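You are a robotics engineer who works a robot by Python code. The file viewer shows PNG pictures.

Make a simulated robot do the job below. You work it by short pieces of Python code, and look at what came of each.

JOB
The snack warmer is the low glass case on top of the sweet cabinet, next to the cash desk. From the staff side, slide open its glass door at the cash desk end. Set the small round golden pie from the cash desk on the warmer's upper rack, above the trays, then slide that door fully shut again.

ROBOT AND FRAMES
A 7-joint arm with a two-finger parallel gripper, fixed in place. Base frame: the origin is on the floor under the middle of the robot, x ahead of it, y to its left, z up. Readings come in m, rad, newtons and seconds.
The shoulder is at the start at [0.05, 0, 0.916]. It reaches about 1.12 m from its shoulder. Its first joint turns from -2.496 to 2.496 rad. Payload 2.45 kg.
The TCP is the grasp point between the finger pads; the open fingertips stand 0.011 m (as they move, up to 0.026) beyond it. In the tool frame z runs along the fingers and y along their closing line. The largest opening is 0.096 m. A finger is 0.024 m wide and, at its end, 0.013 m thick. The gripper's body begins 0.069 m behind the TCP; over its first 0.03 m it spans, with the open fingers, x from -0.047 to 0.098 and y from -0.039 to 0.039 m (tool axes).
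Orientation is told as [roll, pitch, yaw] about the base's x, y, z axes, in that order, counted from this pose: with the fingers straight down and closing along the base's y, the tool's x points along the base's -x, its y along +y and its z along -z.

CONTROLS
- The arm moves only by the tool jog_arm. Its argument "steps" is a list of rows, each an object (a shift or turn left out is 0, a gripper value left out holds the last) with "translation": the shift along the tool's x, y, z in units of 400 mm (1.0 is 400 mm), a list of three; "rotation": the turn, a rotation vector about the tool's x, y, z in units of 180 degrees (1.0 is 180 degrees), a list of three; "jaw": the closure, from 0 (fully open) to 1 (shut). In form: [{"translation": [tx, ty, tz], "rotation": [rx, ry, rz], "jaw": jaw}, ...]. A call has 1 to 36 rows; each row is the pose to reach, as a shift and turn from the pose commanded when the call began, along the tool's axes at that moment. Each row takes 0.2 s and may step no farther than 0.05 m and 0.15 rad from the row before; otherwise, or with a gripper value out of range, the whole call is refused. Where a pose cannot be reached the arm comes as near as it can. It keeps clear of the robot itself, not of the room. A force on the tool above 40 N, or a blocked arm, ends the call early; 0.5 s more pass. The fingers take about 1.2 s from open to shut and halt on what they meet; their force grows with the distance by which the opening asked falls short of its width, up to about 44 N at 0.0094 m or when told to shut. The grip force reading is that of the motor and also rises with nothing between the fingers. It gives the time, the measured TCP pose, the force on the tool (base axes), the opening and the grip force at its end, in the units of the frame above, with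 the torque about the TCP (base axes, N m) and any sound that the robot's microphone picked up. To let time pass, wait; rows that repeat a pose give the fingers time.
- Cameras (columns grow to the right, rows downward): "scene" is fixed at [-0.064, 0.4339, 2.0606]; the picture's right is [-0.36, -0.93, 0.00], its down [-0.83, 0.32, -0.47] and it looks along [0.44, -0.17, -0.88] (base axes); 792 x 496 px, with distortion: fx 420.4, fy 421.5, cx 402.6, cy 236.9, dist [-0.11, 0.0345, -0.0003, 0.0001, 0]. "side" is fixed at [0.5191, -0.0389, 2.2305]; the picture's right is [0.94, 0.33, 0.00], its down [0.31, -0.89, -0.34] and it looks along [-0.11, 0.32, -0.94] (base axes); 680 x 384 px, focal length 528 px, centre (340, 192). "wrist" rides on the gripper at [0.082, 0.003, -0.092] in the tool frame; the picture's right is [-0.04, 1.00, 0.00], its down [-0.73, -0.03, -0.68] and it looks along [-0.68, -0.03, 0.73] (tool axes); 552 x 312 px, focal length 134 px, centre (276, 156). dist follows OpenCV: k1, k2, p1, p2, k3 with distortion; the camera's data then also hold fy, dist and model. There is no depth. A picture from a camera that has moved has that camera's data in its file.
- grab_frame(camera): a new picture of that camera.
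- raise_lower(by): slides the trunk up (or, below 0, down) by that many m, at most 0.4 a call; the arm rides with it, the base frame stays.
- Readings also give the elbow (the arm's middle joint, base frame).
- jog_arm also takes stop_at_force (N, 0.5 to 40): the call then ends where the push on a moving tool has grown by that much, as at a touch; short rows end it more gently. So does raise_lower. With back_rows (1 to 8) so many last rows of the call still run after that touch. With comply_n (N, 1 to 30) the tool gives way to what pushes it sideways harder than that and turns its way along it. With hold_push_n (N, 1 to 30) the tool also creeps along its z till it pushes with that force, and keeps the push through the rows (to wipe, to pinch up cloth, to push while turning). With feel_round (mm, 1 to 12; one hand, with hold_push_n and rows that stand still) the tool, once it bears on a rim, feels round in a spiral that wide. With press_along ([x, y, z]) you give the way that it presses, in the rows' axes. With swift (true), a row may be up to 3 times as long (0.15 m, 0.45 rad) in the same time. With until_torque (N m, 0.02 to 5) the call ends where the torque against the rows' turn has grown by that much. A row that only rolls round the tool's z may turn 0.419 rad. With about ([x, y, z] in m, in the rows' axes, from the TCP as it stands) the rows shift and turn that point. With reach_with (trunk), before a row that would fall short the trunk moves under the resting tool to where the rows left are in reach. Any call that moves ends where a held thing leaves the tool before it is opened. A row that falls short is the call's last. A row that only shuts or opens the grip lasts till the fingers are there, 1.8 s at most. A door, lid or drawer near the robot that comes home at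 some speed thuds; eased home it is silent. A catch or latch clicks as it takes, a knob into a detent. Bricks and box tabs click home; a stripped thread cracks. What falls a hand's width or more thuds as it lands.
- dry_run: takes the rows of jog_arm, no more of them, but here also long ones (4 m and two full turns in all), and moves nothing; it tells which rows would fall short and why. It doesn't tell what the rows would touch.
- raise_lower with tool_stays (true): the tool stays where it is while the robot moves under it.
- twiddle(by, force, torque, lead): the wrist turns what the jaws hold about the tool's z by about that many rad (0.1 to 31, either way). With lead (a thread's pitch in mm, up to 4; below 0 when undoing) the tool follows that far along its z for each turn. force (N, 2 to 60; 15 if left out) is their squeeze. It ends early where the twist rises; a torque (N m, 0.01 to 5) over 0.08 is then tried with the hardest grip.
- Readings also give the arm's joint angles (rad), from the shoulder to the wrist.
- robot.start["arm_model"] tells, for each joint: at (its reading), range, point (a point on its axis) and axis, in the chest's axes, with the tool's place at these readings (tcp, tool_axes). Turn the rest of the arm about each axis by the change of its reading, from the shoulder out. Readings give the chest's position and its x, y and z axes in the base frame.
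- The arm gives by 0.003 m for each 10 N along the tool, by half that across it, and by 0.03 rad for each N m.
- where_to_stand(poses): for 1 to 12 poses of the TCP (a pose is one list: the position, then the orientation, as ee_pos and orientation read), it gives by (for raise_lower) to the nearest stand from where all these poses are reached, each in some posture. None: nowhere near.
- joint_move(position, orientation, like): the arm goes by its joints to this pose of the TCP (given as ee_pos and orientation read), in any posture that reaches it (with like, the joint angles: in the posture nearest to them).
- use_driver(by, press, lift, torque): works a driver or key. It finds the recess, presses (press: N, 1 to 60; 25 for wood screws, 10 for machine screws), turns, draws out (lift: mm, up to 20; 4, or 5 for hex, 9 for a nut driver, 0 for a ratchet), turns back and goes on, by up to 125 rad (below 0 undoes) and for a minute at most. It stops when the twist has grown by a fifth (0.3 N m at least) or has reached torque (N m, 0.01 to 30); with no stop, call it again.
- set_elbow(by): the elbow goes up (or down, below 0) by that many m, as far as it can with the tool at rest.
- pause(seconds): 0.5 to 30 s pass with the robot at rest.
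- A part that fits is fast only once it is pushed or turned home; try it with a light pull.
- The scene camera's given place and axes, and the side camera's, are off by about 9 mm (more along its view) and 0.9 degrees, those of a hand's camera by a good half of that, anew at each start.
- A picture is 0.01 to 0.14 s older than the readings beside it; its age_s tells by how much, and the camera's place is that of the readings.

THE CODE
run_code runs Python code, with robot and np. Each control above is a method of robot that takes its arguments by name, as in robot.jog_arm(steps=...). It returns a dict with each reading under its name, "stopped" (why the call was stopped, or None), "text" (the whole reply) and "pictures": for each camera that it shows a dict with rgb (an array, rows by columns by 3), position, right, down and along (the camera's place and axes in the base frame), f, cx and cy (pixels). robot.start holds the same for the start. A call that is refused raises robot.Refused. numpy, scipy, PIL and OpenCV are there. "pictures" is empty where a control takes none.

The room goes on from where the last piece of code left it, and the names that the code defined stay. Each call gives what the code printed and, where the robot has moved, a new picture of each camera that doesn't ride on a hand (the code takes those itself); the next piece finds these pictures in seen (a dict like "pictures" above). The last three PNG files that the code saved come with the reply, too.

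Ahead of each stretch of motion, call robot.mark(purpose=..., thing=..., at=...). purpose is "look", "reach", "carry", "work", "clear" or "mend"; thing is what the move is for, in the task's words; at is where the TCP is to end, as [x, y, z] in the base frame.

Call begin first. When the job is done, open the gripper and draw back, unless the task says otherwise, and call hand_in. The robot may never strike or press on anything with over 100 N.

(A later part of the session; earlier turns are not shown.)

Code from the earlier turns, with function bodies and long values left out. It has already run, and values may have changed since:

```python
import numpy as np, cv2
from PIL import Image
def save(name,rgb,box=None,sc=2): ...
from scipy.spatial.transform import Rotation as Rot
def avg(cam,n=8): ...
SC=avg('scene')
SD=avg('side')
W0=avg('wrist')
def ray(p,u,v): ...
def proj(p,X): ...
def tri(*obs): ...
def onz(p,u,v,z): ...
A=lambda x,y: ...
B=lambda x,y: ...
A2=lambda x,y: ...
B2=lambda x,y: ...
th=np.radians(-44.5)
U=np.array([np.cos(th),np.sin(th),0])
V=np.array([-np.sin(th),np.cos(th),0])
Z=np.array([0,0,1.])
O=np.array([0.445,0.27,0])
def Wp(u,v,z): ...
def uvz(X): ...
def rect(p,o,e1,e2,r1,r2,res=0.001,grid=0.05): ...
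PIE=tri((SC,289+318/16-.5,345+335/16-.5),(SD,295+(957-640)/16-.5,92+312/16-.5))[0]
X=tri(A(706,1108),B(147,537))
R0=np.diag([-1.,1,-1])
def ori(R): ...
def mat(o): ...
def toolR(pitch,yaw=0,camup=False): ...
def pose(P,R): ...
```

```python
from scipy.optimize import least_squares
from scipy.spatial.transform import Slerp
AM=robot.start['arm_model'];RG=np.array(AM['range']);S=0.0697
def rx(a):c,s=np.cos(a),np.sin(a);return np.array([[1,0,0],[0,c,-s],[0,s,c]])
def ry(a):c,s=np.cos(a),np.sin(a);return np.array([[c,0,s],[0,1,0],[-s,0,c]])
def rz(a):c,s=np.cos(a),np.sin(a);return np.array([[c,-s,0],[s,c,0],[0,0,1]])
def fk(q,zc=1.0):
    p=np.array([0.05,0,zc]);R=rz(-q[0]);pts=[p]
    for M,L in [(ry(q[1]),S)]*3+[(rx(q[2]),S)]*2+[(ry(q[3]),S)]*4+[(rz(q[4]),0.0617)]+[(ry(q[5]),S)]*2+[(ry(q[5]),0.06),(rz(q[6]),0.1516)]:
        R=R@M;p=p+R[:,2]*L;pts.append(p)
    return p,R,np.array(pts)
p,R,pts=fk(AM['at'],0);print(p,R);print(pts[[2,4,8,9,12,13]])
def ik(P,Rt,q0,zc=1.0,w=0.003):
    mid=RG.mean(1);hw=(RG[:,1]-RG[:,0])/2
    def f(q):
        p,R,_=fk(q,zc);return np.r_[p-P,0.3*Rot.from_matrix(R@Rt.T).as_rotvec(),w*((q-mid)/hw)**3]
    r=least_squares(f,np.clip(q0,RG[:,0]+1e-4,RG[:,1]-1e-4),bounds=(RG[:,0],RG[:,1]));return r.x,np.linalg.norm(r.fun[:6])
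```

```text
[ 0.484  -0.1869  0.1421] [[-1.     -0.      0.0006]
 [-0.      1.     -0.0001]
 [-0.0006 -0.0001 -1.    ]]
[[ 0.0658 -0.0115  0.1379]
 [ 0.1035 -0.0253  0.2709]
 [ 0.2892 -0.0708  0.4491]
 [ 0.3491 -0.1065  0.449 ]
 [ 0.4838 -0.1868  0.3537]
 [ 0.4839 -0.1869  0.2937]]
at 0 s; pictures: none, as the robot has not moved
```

```python
q0=np.array(AM['at'])
for zc in (1.0,0.9,0.8,0.7,0.6):
    print('zc',zc)
    pt=15
    for k,(P,R) in {'pre':(Wp(.04,-.09,1.27),toolR(pt)),'h':(Wp(.04,-.015,1.25),toolR(pt)),'ho':(Wp(.3,-.015,1.25),toolR(pt)),'mid':(Wp(-.1,-.09,1.2),toolR(20)),'prepie':(Wp(-.386,0,1.0),toolR(20)),'pie':(PIE,toolR(20)),'front':(Wp(.15,-.08,1.27),toolR(pt)),'rack':(Wp(.15,.14,1.24),toolR(pt))}.items():
        best=[]
        for sd in ([0,0,0,.4,0,-.1,0],[.8,-.1,0,.5,1.5,.4,-1.5],[.8,-.1,0,.5,-1.5,-.4,1.5],[-1,0,0,.4,0,-.1,0]):
            q,e=ik(P,R,np.array(sd,float),zc);m=np.abs((q-RG.mean(1))/(np.ptp(RG,axis=1)/2)).max();best.append((e*50+m,e,q))
        b=min(best,key=lambda t:t[0]);print('  ',k,round(b[0],2),round(b[1],4),b[2].round(2))
```

```text
zc 1.0
   pre 1.13 0.0027 [ 0.13 -0.17  0.06  0.65 -1.57 -0.26  1.14]
   h 0.97 0.0001 [-0.16 -0.1   0.14  0.63 -1.18 -0.16  0.71]
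   ho 0.6 0.0 [ 0.37  0.08 -0.01  0.46 -1.61 -0.37  1.16]
   mid 3.62 0.0523 [-0.86 -0.19 -0.    0.65 -1.04  0.02  1.07]
   prepie 0.93 0.0001 [-1.75  0.16 -0.27  0.61  1.25 -0.24  0.02]
   pie 0.82 0.0 [-1.53  0.22 -0.31  0.56  1.12 -0.25  0.1 ]
   front 0.86 0.0001 [ 0.23 -0.07  0.34  0.58  0.97  0.18 -1.86]
   rack 0.63 0.0 [-0.22  0.07  0.07  0.47 -1.33 -0.18  0.96]
zc 0.9
   pre 0.81 0.0 [-0.11 -0.18  0.27  0.55  0.56  0.14 -1.07]
   h 0.78 0.0 [-0.36 -0.12  0.27  0.54  0.37  0.06 -0.9 ]
   ho 0.48 0.0 [ 0.02  0.06  0.26  0.36  0.78  0.3  -1.44]
   mid 0.96 0.0001 [-0.86 -0.23 -0.02  0.63 -0.33  0.03  0.37]
   prepie 0.88 0.0 [-1.71  0.08 -0.27  0.59  1.48 -0.19 -0.42]
   pie 0.8 0.0 [-1.51  0.14 -0.3   0.55  1.24 -0.19 -0.19]
   front 0.67 0.0 [ 0.06 -0.09  0.29  0.49  0.67  0.22 -1.33]
   rack 0.45 0.0 [-0.47  0.05  0.25  0.39  0.66  0.12 -1.22]
zc 0.8
   pre 0.57 0.0 [-0.29 -0.16  0.18  0.44  0.36  0.23 -0.69]
   h 0.56 0.0 [-0.48 -0.11  0.18  0.44  0.17  0.17 -0.53]
   ho 0.54 0.0 [-0.06  0.08  0.23  0.25  0.65  0.37 -1.1 ]
   mid 0.74 0.0 [-0.29 -0.24 -0.31  0.52 -1.73 -0.34  2.18]
   prepie 0.75 0.0 [-1.57  0.02 -0.39  0.53 -0.86  0.12  1.87]
   pie 0.72 0.0 [-1.48  0.08 -0.25  0.51  1.57 -0.16 -0.74]
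   front 0.44 0.0 [-0.11 -0.08  0.24  0.38  0.48  0.29 -0.95]
   rack 0.32 0.0 [-0.44  0.07  0.16  0.29  0.5   0.22 -0.84]
zc 0.7
   pre 0.48 0.0 [-0.51 -0.11  0.15  0.31  0.11  0.33 -0.38]
   h 0.42 0.0 [-0.56 -0.07  0.13  0.31  0.14  0.28 -0.39]
   ho 0.71 0.0 [ 0.29  0.15  0.04  0.1   1.03  0.48 -0.79]
   mid 0.53 0.0 [-0.76 -0.17 -0.03  0.4   0.1   0.27 -0.05]
   prepie 0.6 0.0 [-1.46 -0.01 -0.32  0.46 -0.5   0.18  1.29]
   pie 0.58 0.0 [-1.32  0.04 -0.33  0.45 -0.68  0.13  1.49]
   front 0.57 0.0 [-0.42 -0.05  0.23  0.24  0.16  0.39 -0.59]
   rack 0.52 0.0 [-0.3   0.13  0.06  0.14  0.56  0.36 -0.57]
zc 0.6
   pre 0.73 0.0 [-0.71 -0.02  0.12  0.1   0.    0.5  -0.26]
   h 0.66 0.0 [-0.56  0.02  0.09  0.11  0.19  0.45 -0.28]
   ho 3.08 0.0463 [ 0.26  0.22  0.05 -0.04  1.    0.52 -0.46]
   mid 0.59 0.0 [-0.75 -0.1  -0.02  0.25  0.06  0.4  -0.01]
   prepie 0.53 0.0 [-1.3  -0.01 -0.29  0.36 -0.25  0.26  0.9 ]
   pie 0.5 0.0 [-1.24  0.03 -0.28  0.36 -0.38  0.2   1.01]
   front 1.01 0.0029 [ 0.2   0.14  0.06 -0.04  0.96  0.59 -0.29]
   rack 2.51 0.0364 [-0.24  0.22  0.03 -0.06  0.56  0.47 -0.28]
at 0 s; pictures: none, as the robot has not moved
```

```python
import warnings;warnings.filterwarnings('ignore')
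from scipy.interpolate import CubicSpline, PchipInterpolator
CP=np.array(robot.start['ee_pos']);CR=mat(robot.start['orientation']);JAW=0.0;LAST=robot.start
def torows(PR,jaws=None,P0=None,Rr=None):
    P0=CP if P0 is None else P0;Rr=CR if Rr is None else Rr;rows=[]
    for i,(P,R) in enumerate(PR):
        r={'translation':[float(t) for t in Rr.T@(P-P0)/0.4],'rotation':[float(t) for t in Rot.from_matrix(Rr.T@R).as_rotvec()/np.pi]}
        if jaws is not None:r['jaw']=float(jaws[i])
        rows.append(r)
    return rows
def path(wps,step=0.035,astep=0.11,ease=True):
    Ps=np.array([CP]+[w[0] for w in wps]);Rs=Rot.from_matrix([CR]+[w[1] for w in wps])
    d=np.maximum(np.linalg.norm(np.diff(Ps,axis=0),axis=1)/step,(Rs[:-1].inv()*Rs[1:]).magnitude()/astep)+1e-6
    t=np.r_[0,np.cumsum(d)];f=PchipInterpolator(t,np.array([uvz(p) for p in Ps])) if len(Ps)>2 else CubicSpline(t,np.array([uvz(p) for p in Ps]));sl=Slerp(t,Rs)
    n=int(np.ceil(t[-1]))+(1 if ease else 0);w=np.ones(n)
    if ease and n>2:w[0]=w[-1]=0.5
    ts=np.minimum(np.cumsum(w)/w.sum()*t[-1],t[-1]);return [(Wp(*f(x)),sl(x).as_matrix()) for x in ts]
def show(r):
    R=mat(r['orientation']);z=R[:,2]
    print('stopped',r['stopped'],'| t',r['t'],'uvz',uvz(r['ee_pos']),'pitch %.1f yaw %.1f roll %.1f'%(np.degrees(-np.arcsin(z[2])),np.degrees(np.arctan2(-z@U,z@V)),np.degrees(np.arcsin(R[2,1]))),'F(uvz)',np.array([np.dot(r['force'],e) for e in (U,V,Z)]).round(1),'grip',r['grip_width'],r['grasp_force'],'q',r['joint angles'],'chest',r['chest position'])
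    for l in r['text'].split('\n'):
        if not l.startswith(('t:','ee_pos','orientation','force','moment','grip_w','grasp_f','joint a','elbow','trunk t','chest')):print('  >',l)
def run(PR,jaw=None,**kw):
    global CP,CR,JAW,LAST
    jaws=None if jaw is None else (np.linspace(JAW,jaw,len(PR)+1)[1:] if np.isscalar(jaw) else jaw)
    r=robot.jog_arm(steps=torows(PR,jaws),**kw);LAST=r
    if jaws is not None:JAW=float(jaws[-1])
    if r['stopped'] or 'comply_n' in kw or 'hold_push_n' in kw or np.linalg.norm(np.array(r['ee_pos'])-PR[-1][0])>0.004:CP=np.array(r['ee_pos']);CR=mat(r['orientation'])
    else:CP,CR=PR[-1]
    show(r);return r
def mark(p,t,P):robot.mark(purpose=p,thing=t,at=[float(x) for x in P])
print(ik(CP,CR,q0,0.8),uvz(CP))
PR=path([(Wp(.15,-.14,1.25),toolR(15)),(Wp(.04,-.06,1.26),toolR(15))]);print(len(PR))
print(robot.dry_run(steps=torows(PR))['text'])
print('mast',tri((SC,595,250),(SD,30,100)))
```

```text
(array([ 0.4078,  0.1011, -0.0003,  0.169 , -0.001 ,  0.6807, -0.4092]), np.float64(0.04825429062567311)) [ 0.3482 -0.2993  1.1415]
19
would fall short: row 18, 19 (row 18: joint 4 at its end (1 is at the shoulder); short by 0.007 m and 0.0 rad; the last pose is in reach with the trunk moved by -0.05 m; with reach_with the robot looks for a place from which the rows are in reach)
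mast (array([0.0451, 0.1538, 1.6447]), [0.0059, 0.0059])
at 0 s; pictures: scene, side
```

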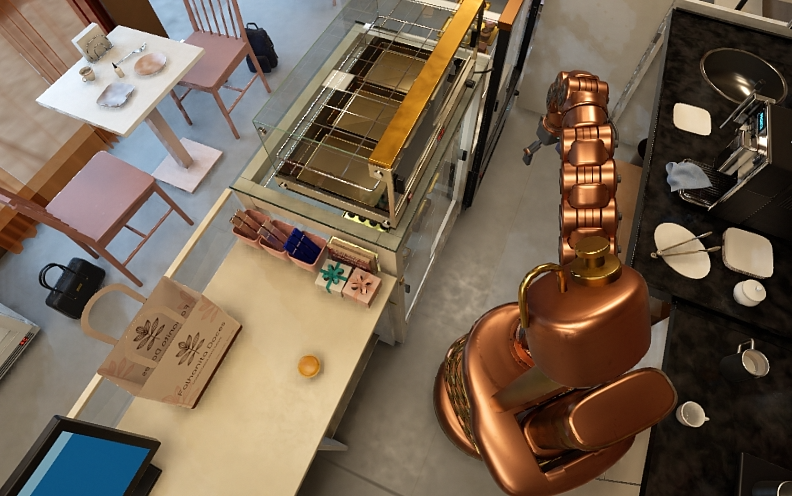

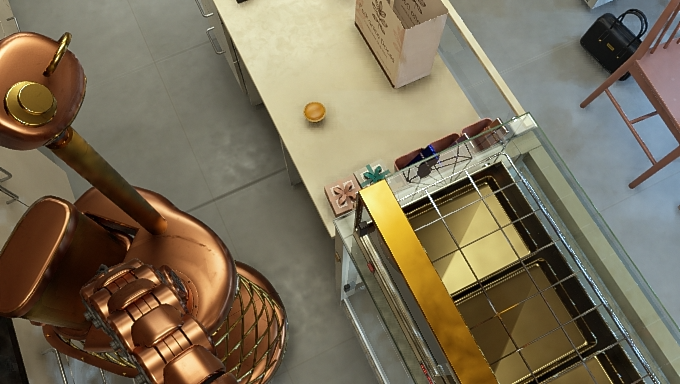

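```python
P1=Wp(.16,-.15,1.24)
mark('reach',"handle of the warmer's glass door at the cash desk end",Wp(.038,-.02,1.25))
r=run(path([(P1,toolR(24))]),jaw=0.35)
r=robot.raise_lower(by=-0.22,tool_stays=True);show(r)
W1=avg('wrist');SC1=avg('scene');SD1=avg('side');S1=r
save('a.png',W1['rgb'][::-1,::-1],None,3)
```

```text
stopped None | t 3.5 uvz [ 0.1567 -0.1496  1.2414] pitch 23.7 yaw 0.1 roll 0.1 F(uvz) [0.4 0.1 0.5] grip 0.0622 0.0 q [0.4, -0.089, 0.469, 0.578, 0.206, 0.206, -1.304] chest [0.0007, -0.0001, 1.0005]
  > joints allow a turn about the tool's z of: [4.887, -2.094]
stopped None | t 7.3 uvz [ 0.1569 -0.1494  1.2414] pitch 23.9 yaw -0.1 roll -0.0 F(uvz) [-0.1  0.2  0.2] grip 0.0622 0.1 q [0.096, -0.08, 0.211, 0.353, 0.475, 0.41, -0.934] chest [-0.0005, 0.0002, 0.7801]
at 7 s; pictures: scene, side, a.png
```

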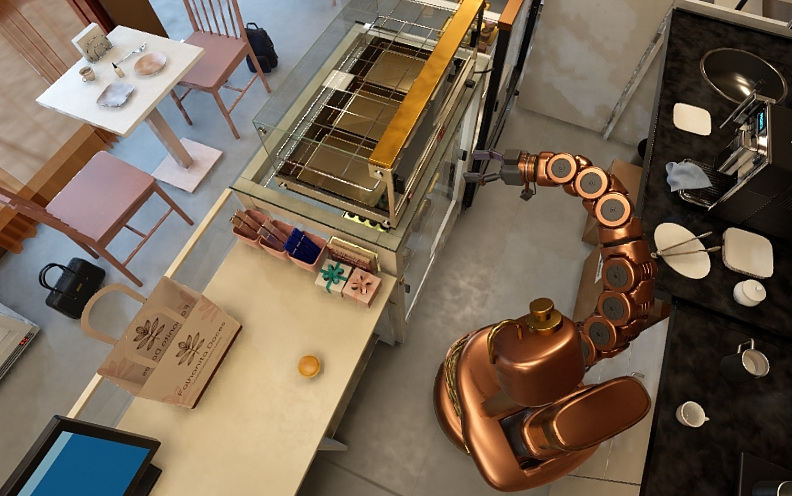

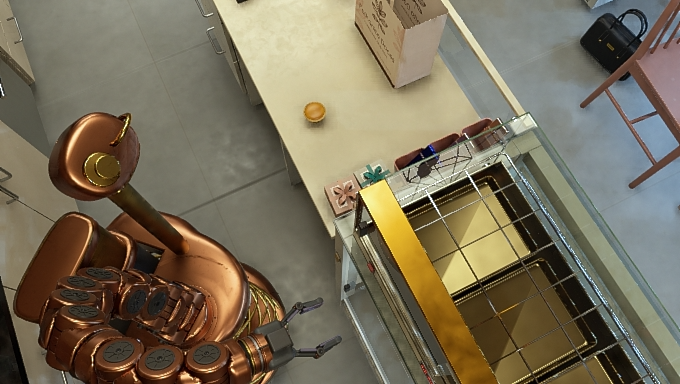

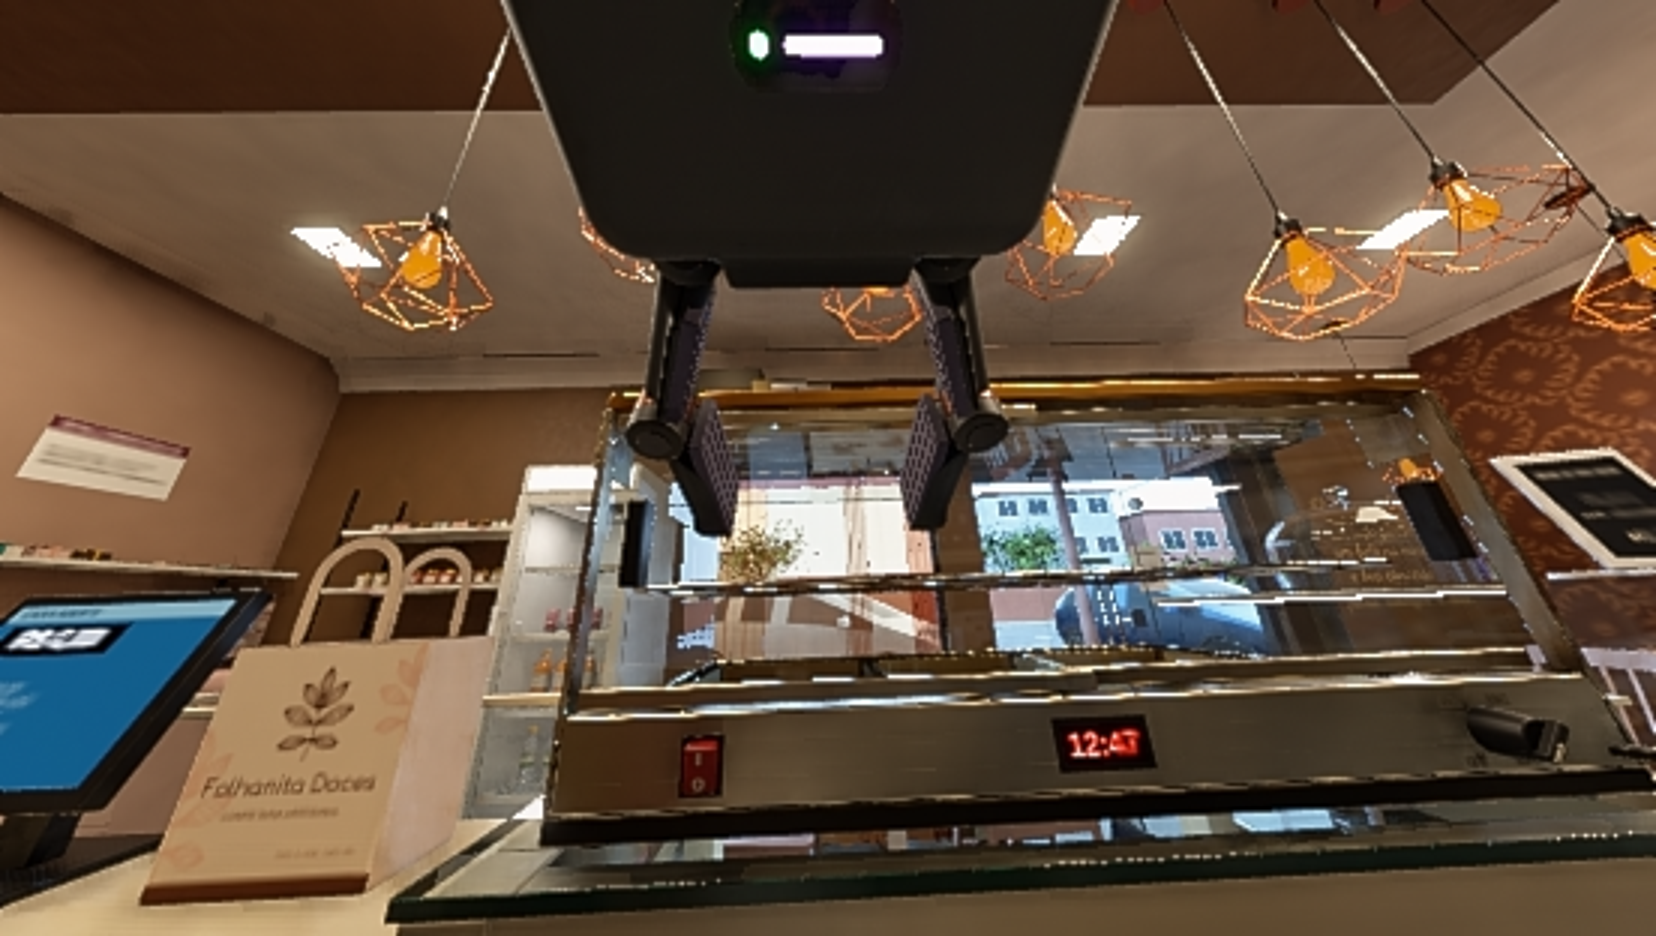

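```python
CP=np.array(S1['ee_pos']);CR=mat(S1['orientation'])
save('a.png',rect(W1,Wp(0,-0.003,0),U,Z,(-.06,.72),(1.05,1.4),0.0005),None,1)
def over(p,X,box,sc,lines=()):
    im=Image.fromarray(np.asarray(p['rgb']).clip(0,255).astype(np.uint8)).crop(box);im=np.array(im.resize((im.width*sc,im.height*sc),Image.BICUBIC))
    f=lambda X:((proj(p,np.array(X))+.5-box[:2])*sc).round().astype(int)
    if len(X):
        for u,v in f(X):cv2.circle(im,(int(u),int(v)),3,(0,255,0),-1)
    for L in lines:cv2.polylines(im,[f(L).astype(np.int32)],False,(0,255,255),1)
    return im
T=lambda *a:CP+CR@np.array(a)
X=[T(0,0,0),T(0,.031,.02),T(0,-.031,.02),T(.082,.003,-.092),T(0,0,-.152),T(0,0,-.212)]
L=[[T(-.047,-.039,z),T(.098,-.039,z),T(.098,.039,z),T(-.047,.039,z),T(-.047,-.039,z)] for z in(-.069,-.099)]
save('b.png',np.vstack([over(SC1,X,(455,140,585,205),11,L),over(SC1,[],(455,140,585,205),11)]),None,1)
save('c.png',over(SD1,X,(190,284,360,384),9,L),None,1)
print([uvz(p).round(3) for p in fk(S1['joint angles'],0.78)[2]])
print('back counter',uvz(onz(SC,660,80,0.9)),uvz(onz(SC,635,230,0.9)),uvz(onz(SC,655,400,0.9)))
```

```text
[array([-0.092, -0.469,  0.78 ]), array([-0.097, -0.473,  0.849]), array([-0.105, -0.48 ,  0.918]), array([-0.118, -0.49 ,  0.986]), array([-0.122, -0.512,  1.052]), array([-0.116, -0.544,  1.114]), array([-0.091, -0.559,  1.178]), array([-0.053, -0.555,  1.235]), array([-0.004, -0.533,  1.28 ]), array([ 0.049, -0.496,  1.306]), array([ 0.096, -0.464,  1.329]), array([ 0.137, -0.408,  1.338]), array([ 0.16 , -0.343,  1.327]), array([ 0.16 , -0.288,  1.302]), array([ 0.16 , -0.149,  1.241])]
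back counter [ 1.1843 -0.6797  0.9   ] [ 0.4097 -0.6776  0.9   ] [-0.0993 -0.8202  0.9   ]
at 7 s; pictures: a.png, b.png, c.png
```

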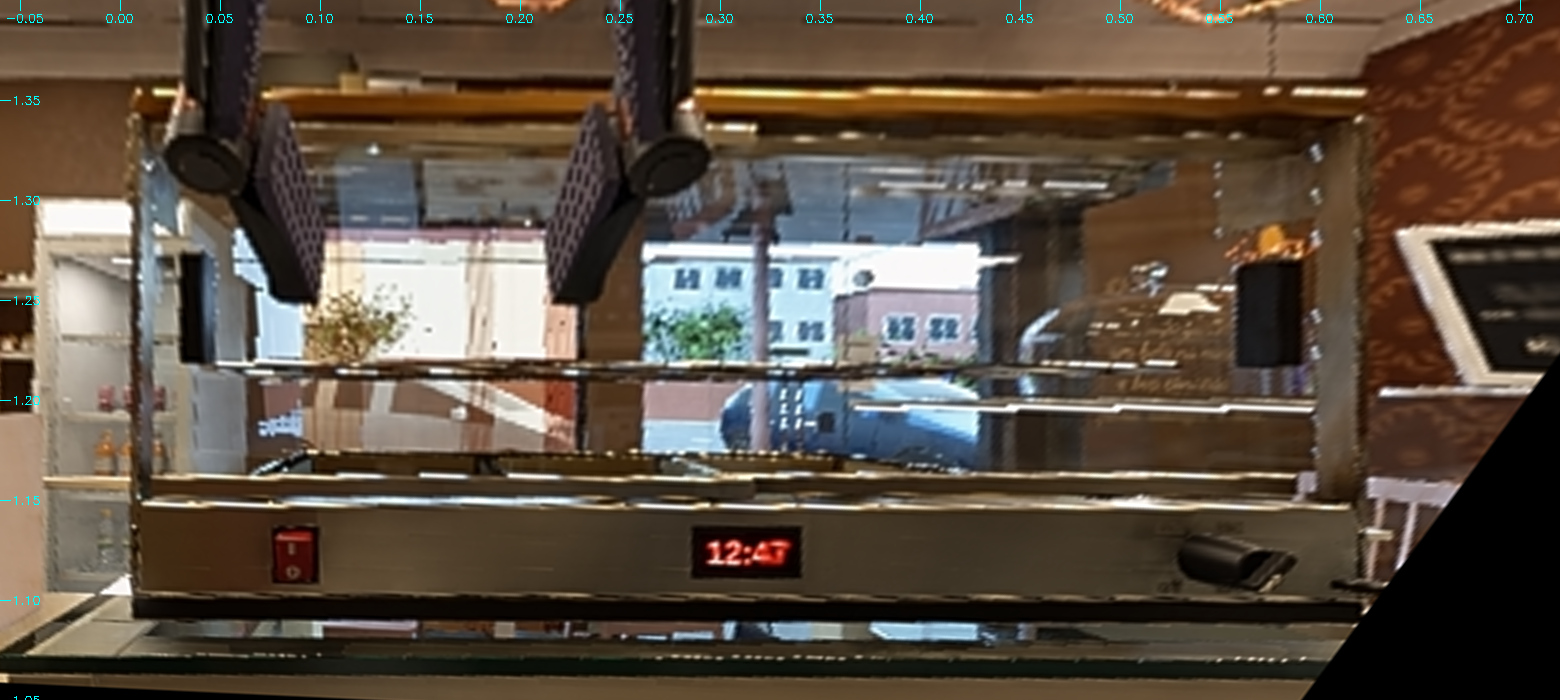

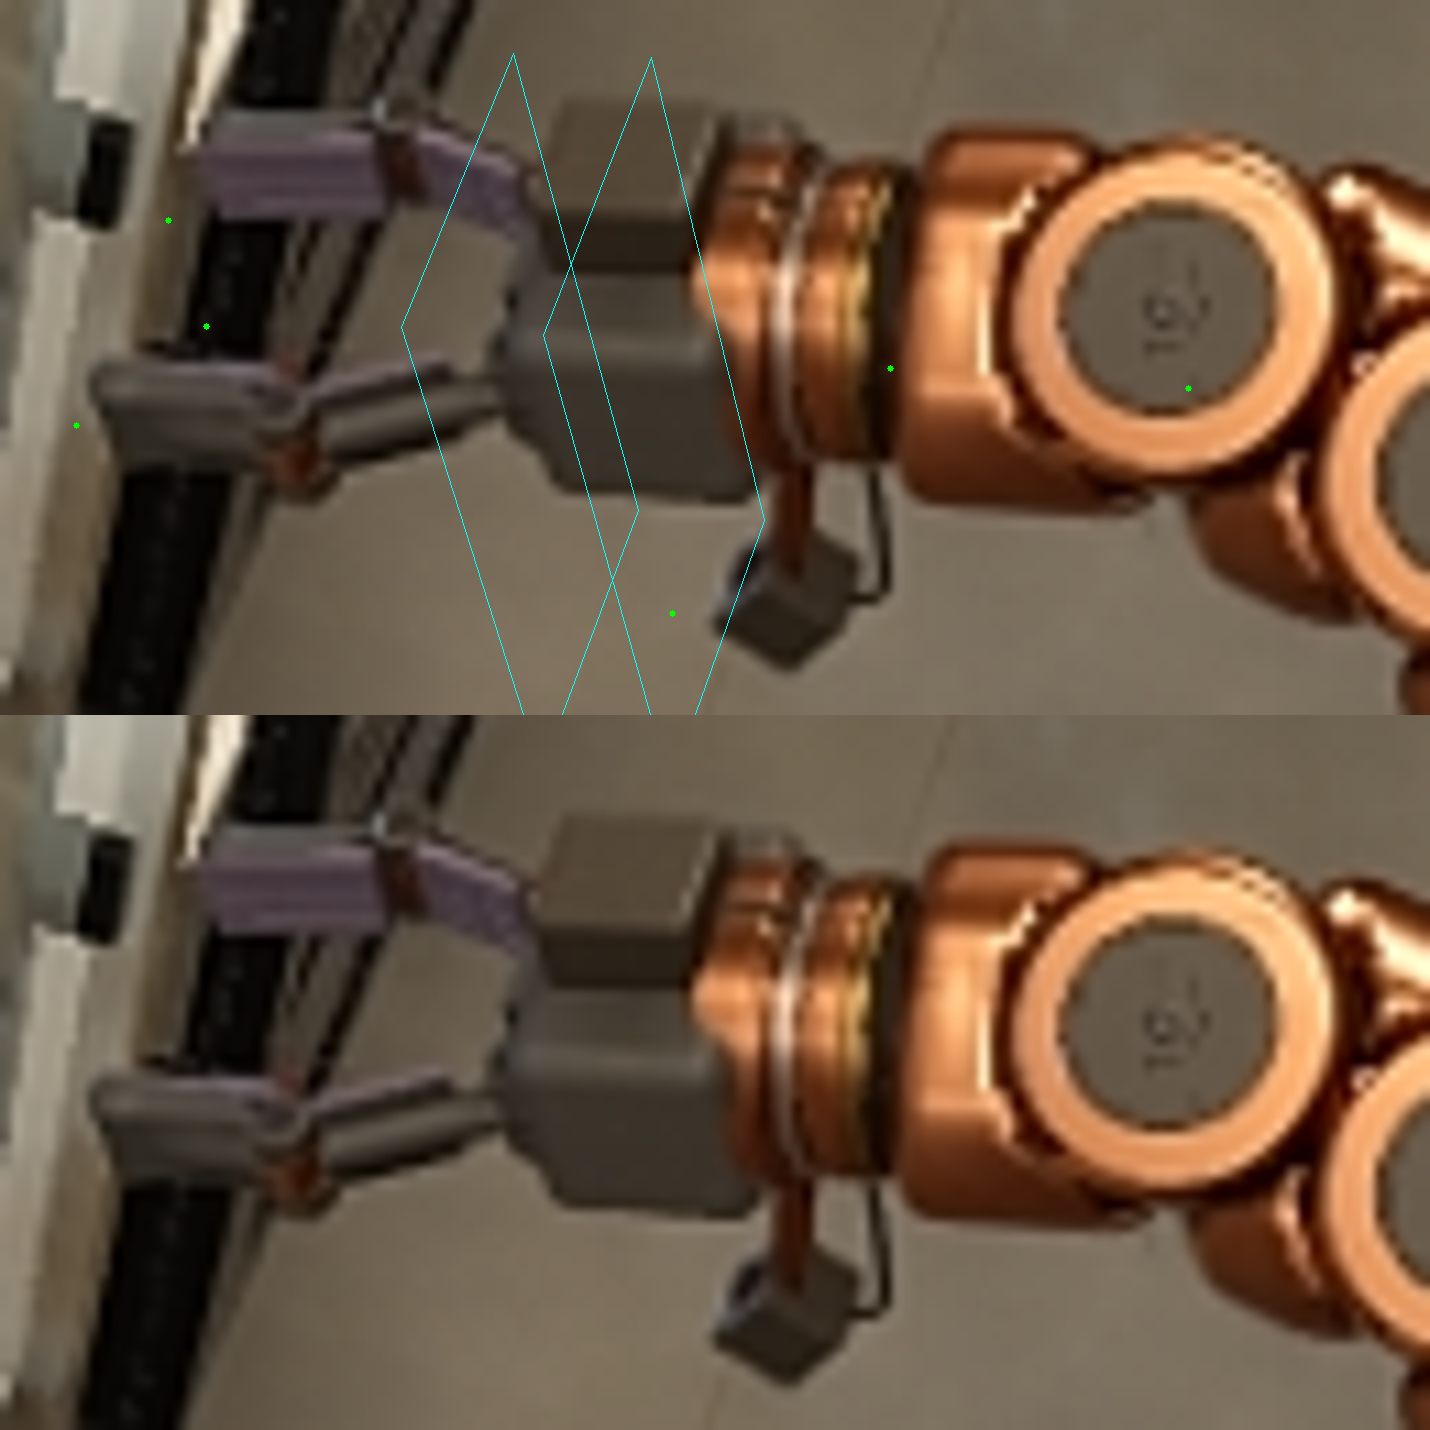

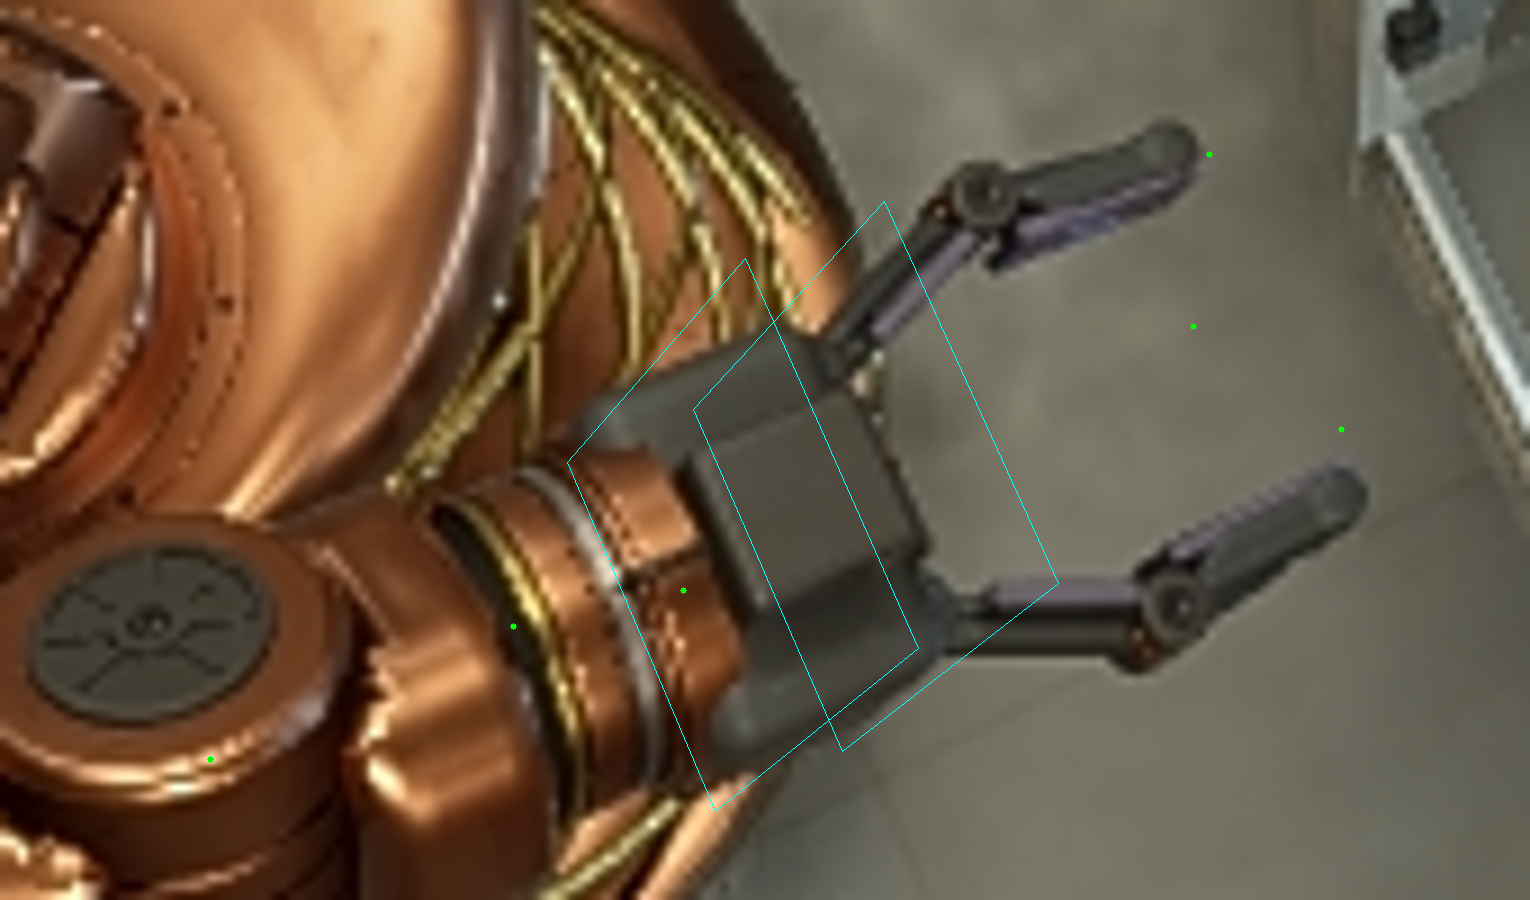

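```python
def viaR(p,o,e1,e2,r1,r2,res):
    return lambda x,y:(p,*proj(p,o+e1*(r1+x*res)+e2*(r2-y*res))[0])
RA=viaR(SC,Wp(0,0,1.22),U,V,-.1,.4,.0007);_RB=viaR(SD,Wp(0,0,1.22),U,V,-.1,.4,.0007);RB=lambda x,y:_RB(x,y-715)
DA=viaR(SC,Wp(0,0,.925),U,V,-.8,.35,.0008);_DB=viaR(SD,Wp(0,0,.925),U,V,-.8,.35,.0008);DB=lambda x,y:_DB(x,y-625)
RW=viaR(W1,Wp(0,-.003,0),U,Z,-.06,1.4,.0005);_R0=viaR(W0,Wp(0,0,0),U,Z,-.1,1.4,.0007);RW0=lambda x,y:_R0(x,y-1000)
FW=lambda p:(lambda x,y:(p,551-(x/3-.5),311-(y/3-.5)))
F1=FW(W1)
GA=lambda x,y:(SC,455+x/11-.5,140+y/11-.5);GB=lambda x,y:(SD,190+x/9-.5,284+y/9-.5)
LM={'gold1':[A2(388,388),B2(288,213),RW(135,86)],'gold2':[A2(155,317),B2(545,90)],'glassc':[A(133,485),B(836,99)],
'cab':[A(706,1004),B2(38,505),F1(388,898)],'sw':[A2(605,735),B2(410,975),RW(295,550)],'disp':[A(882,538),B(478,1015),RW(747,552),RW0(613,1405)],
'x11':[RA(263,364),RB(258,1069)],'x21':[RA(359,363),RB(359,1071)],'x31':[RA(458,362),RB(460,1072)],'x41':[RA(558,361),RB(560,1072)],'x22':[RA(358,231),RB(360,935)],'x42':[RA(557,229),RB(560,936)],'x62':[RA(755,227),RB(761,937)],
'pie':[DA(521,343),DB(499,958)],'desk':[DA(929,486),DB(932,1103)],'bag1':[DA(545,66),DB(542,668),F1(367,892)],'bag2':[DA(238,68),DB(228,668),F1(141,904)],
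'htop':[A2(505,522),B2(330,548),RW(195,252)],'basec':[A2(450,1075),B2(228,640),RW(134,597)],'knob':[A(1015,338),RW(1272,570)],'basefar':[RA(950,624),RW(1365,600)]}
KN=[(T(-.012,.0375,.014),GB(1168,150)),(T(-.012,-.0375,.014),GB(1338,492)),(T(-.012,.0375,.014),GA(120,378)),(T(-.012,-.0375,.014),GA(235,125)),(T(.09,.003,-.101),GA(787,597)),(T(-.047,0,-.094),GA(622,157)),(T(-.047,0,-.094),GB(815,497))]
for X,o in KN:print(proj(o[0],X)[0],o[1:])
def corr(p,c):
    k=0 if 'dist' in p else (1 if p['f']>400 else 2);d=c[6*k:6*k+6];M=np.stack([p['right'],p['down'],p['along']],1)
    q=dict(p);q['position']=p['position']+M@d[:3];M=M@Rot.from_rotvec(d[3:]).as_matrix();q['right'],q['down'],q['along']=M.T;return q
def BA(extra=None):
    names=list(LM);X0=np.array([tri(*LM[n])[0] for n in names])
    sig=np.r_[[.005,.005,.008,.009,.009,.009]*2,[.003,.003,.004,.005,.005,.005]]
    def f(x):
        c=x[:18];X=dict(zip(names,x[19:].reshape(-1,3)));r=[c/sig,[x[18]/.05]];C={}
        def g(p):
            if id(p) not in C:C[id(p)]=corr(p,c)
            return C[id(p)]
        for n in names:
            for p,u,v in LM[n]:r.append((proj(g(p),X[n])[0]-[u,v])/.6)
        for P,(p,u,v) in KN:r.append((proj(g(p),P)[0]-[u,v])/1.2)
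        zs=np.array([X[n][2] for n in names if n[0]=='x']);r.append((zs-zs.mean())/.001)
        r.append([(X['bag1'][2]-X['desk'][2])/.002,(X['bag2'][2]-X['desk'][2])/.002,(X['gold1'][2]-X['gold2'][2])/.001,(X['basec'][2]-X['basefar'][2])/.001])
        if extra:r.append(extra(X,x[18]))
        return np.concatenate(r)
    s=least_squares(f,np.r_[np.zeros(19),X0.ravel()],loss='soft_l1',x_scale=.005);print('cost',s.cost,s.x[:18].reshape(3,6),s.x[18])
    X=dict(zip(names,s.x[19:].reshape(-1,3)))
    for n in names:print(n,uvz(X[n]),[round(float(np.linalg.norm(proj(corr(p,s.x),X[n])[0]-[u,v])),1) for p,u,v in LM[n]])
    return s.x[:18],X
CAL,XX=BA()
```

```text
[321.7755 296.515 ] (319.27777777777777, 300.1666666666667)
[339.7315 333.9978] (338.16666666666663, 338.1666666666667)
[461.4341 176.9631] (465.40909090909093, 173.86363636363637)
[471.6663 154.2495] (475.8636363636364, 150.86363636363637)
[519.6868 197.6131] (526.0454545454545, 193.77272727272728)
[506.7203 156.9965] (511.04545454545456, 153.77272727272728)
[284.3509 332.4263] (280.05555555555554, 338.72222222222223)
cost 33.99745278453524 [[-0.0011 -0.0005 -0.0033 -0.0056 -0.0118  0.0161]
 [-0.0036 -0.0037  0.0244 -0.0017  0.0095  0.0015]
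 [-0.0022 -0.0005 -0.0082  0.0041  0.0043 -0.0104]] 9.317769606917538e-16
gold1 [-0.0015  0.0065  1.3595] [0.3, 0.2, 0.4]
gold2 [-0.0019  0.0562  1.3592] [0.4, 0.2]
glassc [-0.0004  0.3552  1.3546] [0.7, 0.4]
cab [-0.0539 -0.0197  1.0708] [0.0, 1.3, 0.4]
sw [0.0872 0.0006 1.1164] [0.1, 0.1, 0.0]
disp [0.3226 0.0001 1.118 ] [0.7, 0.2, 0.1, 0.2]
x11 [0.0787 0.1562 1.2155] [0.5, 0.4]
x21 [0.1474 0.1554 1.2152] [0.1, 0.1]
x31 [0.2169 0.1547 1.2151] [0.3, 0.2]
x41 [0.286  0.1544 1.2152] [0.2, 0.2]
x22 [0.1485 0.2493 1.2152] [0.1, 0.1]
x42 [0.2866 0.2482 1.2153] [0.1, 0.1]
x62 [0.4253 0.2474 1.2152] [0.2, 0.1]
pie [-0.395   0.094   0.9216] [0.2, 0.2]
desk [-0.0603 -0.0198  0.8967] [0.2, 0.2]
bag1 [-0.3715  0.3315  0.8975] [0.2, 0.3, 0.2]
bag2 [-0.6251  0.3338  0.8956] [0.2, 0.3, 0.5]
htop [0.034  0.0008 1.2716] [0.5, 0.1, 0.4]
basec [0.0003 0.0049 1.089 ] [0.0, 0.7, 0.4]
knob [ 0.5558 -0.0248  1.1198] [0.4, 0.2]
basefar [0.6915 0.0256 1.0886] [9.3, 1.0]
at 7 s; pictures: none, as the robot has not moved
```

```python
LM['basefar']=[A(1030,262),RW(1365,600)]
mark('reach',"handle of the warmer's glass door at the cash desk end",Wp(.036,-.015,1.247))
r=run(path([(Wp(.036,-.06,1.253),toolR(8))]),jaw=0.62)
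W2=avg('wrist');SC2=avg('scene');SD2=avg('side');S2=r
save('a.png',W2['rgb'][::-1,::-1],None,3)
save('b.png',SC2['rgb'],(365,145,475,235),11)
save('c.png',SD2['rgb'],(280,180,400,290),10)
```

```text
stopped None | t 9.0 uvz [ 0.0377 -0.0609  1.2546] pitch 7.8 yaw 0.1 roll 0.1 F(uvz) [ 0.6 -0.1 -0.1] grip 0.036 0.1 q [-0.293, -0.15, 0.176, 0.475, 0.637, 0.159, -0.953] chest [-0.0005, 0.0003, 0.7802]
  > joints allow a turn about the tool's z of: [3.142, -3.491]
at 9 s; pictures: scene, side, a.png, b.png, c.png
```

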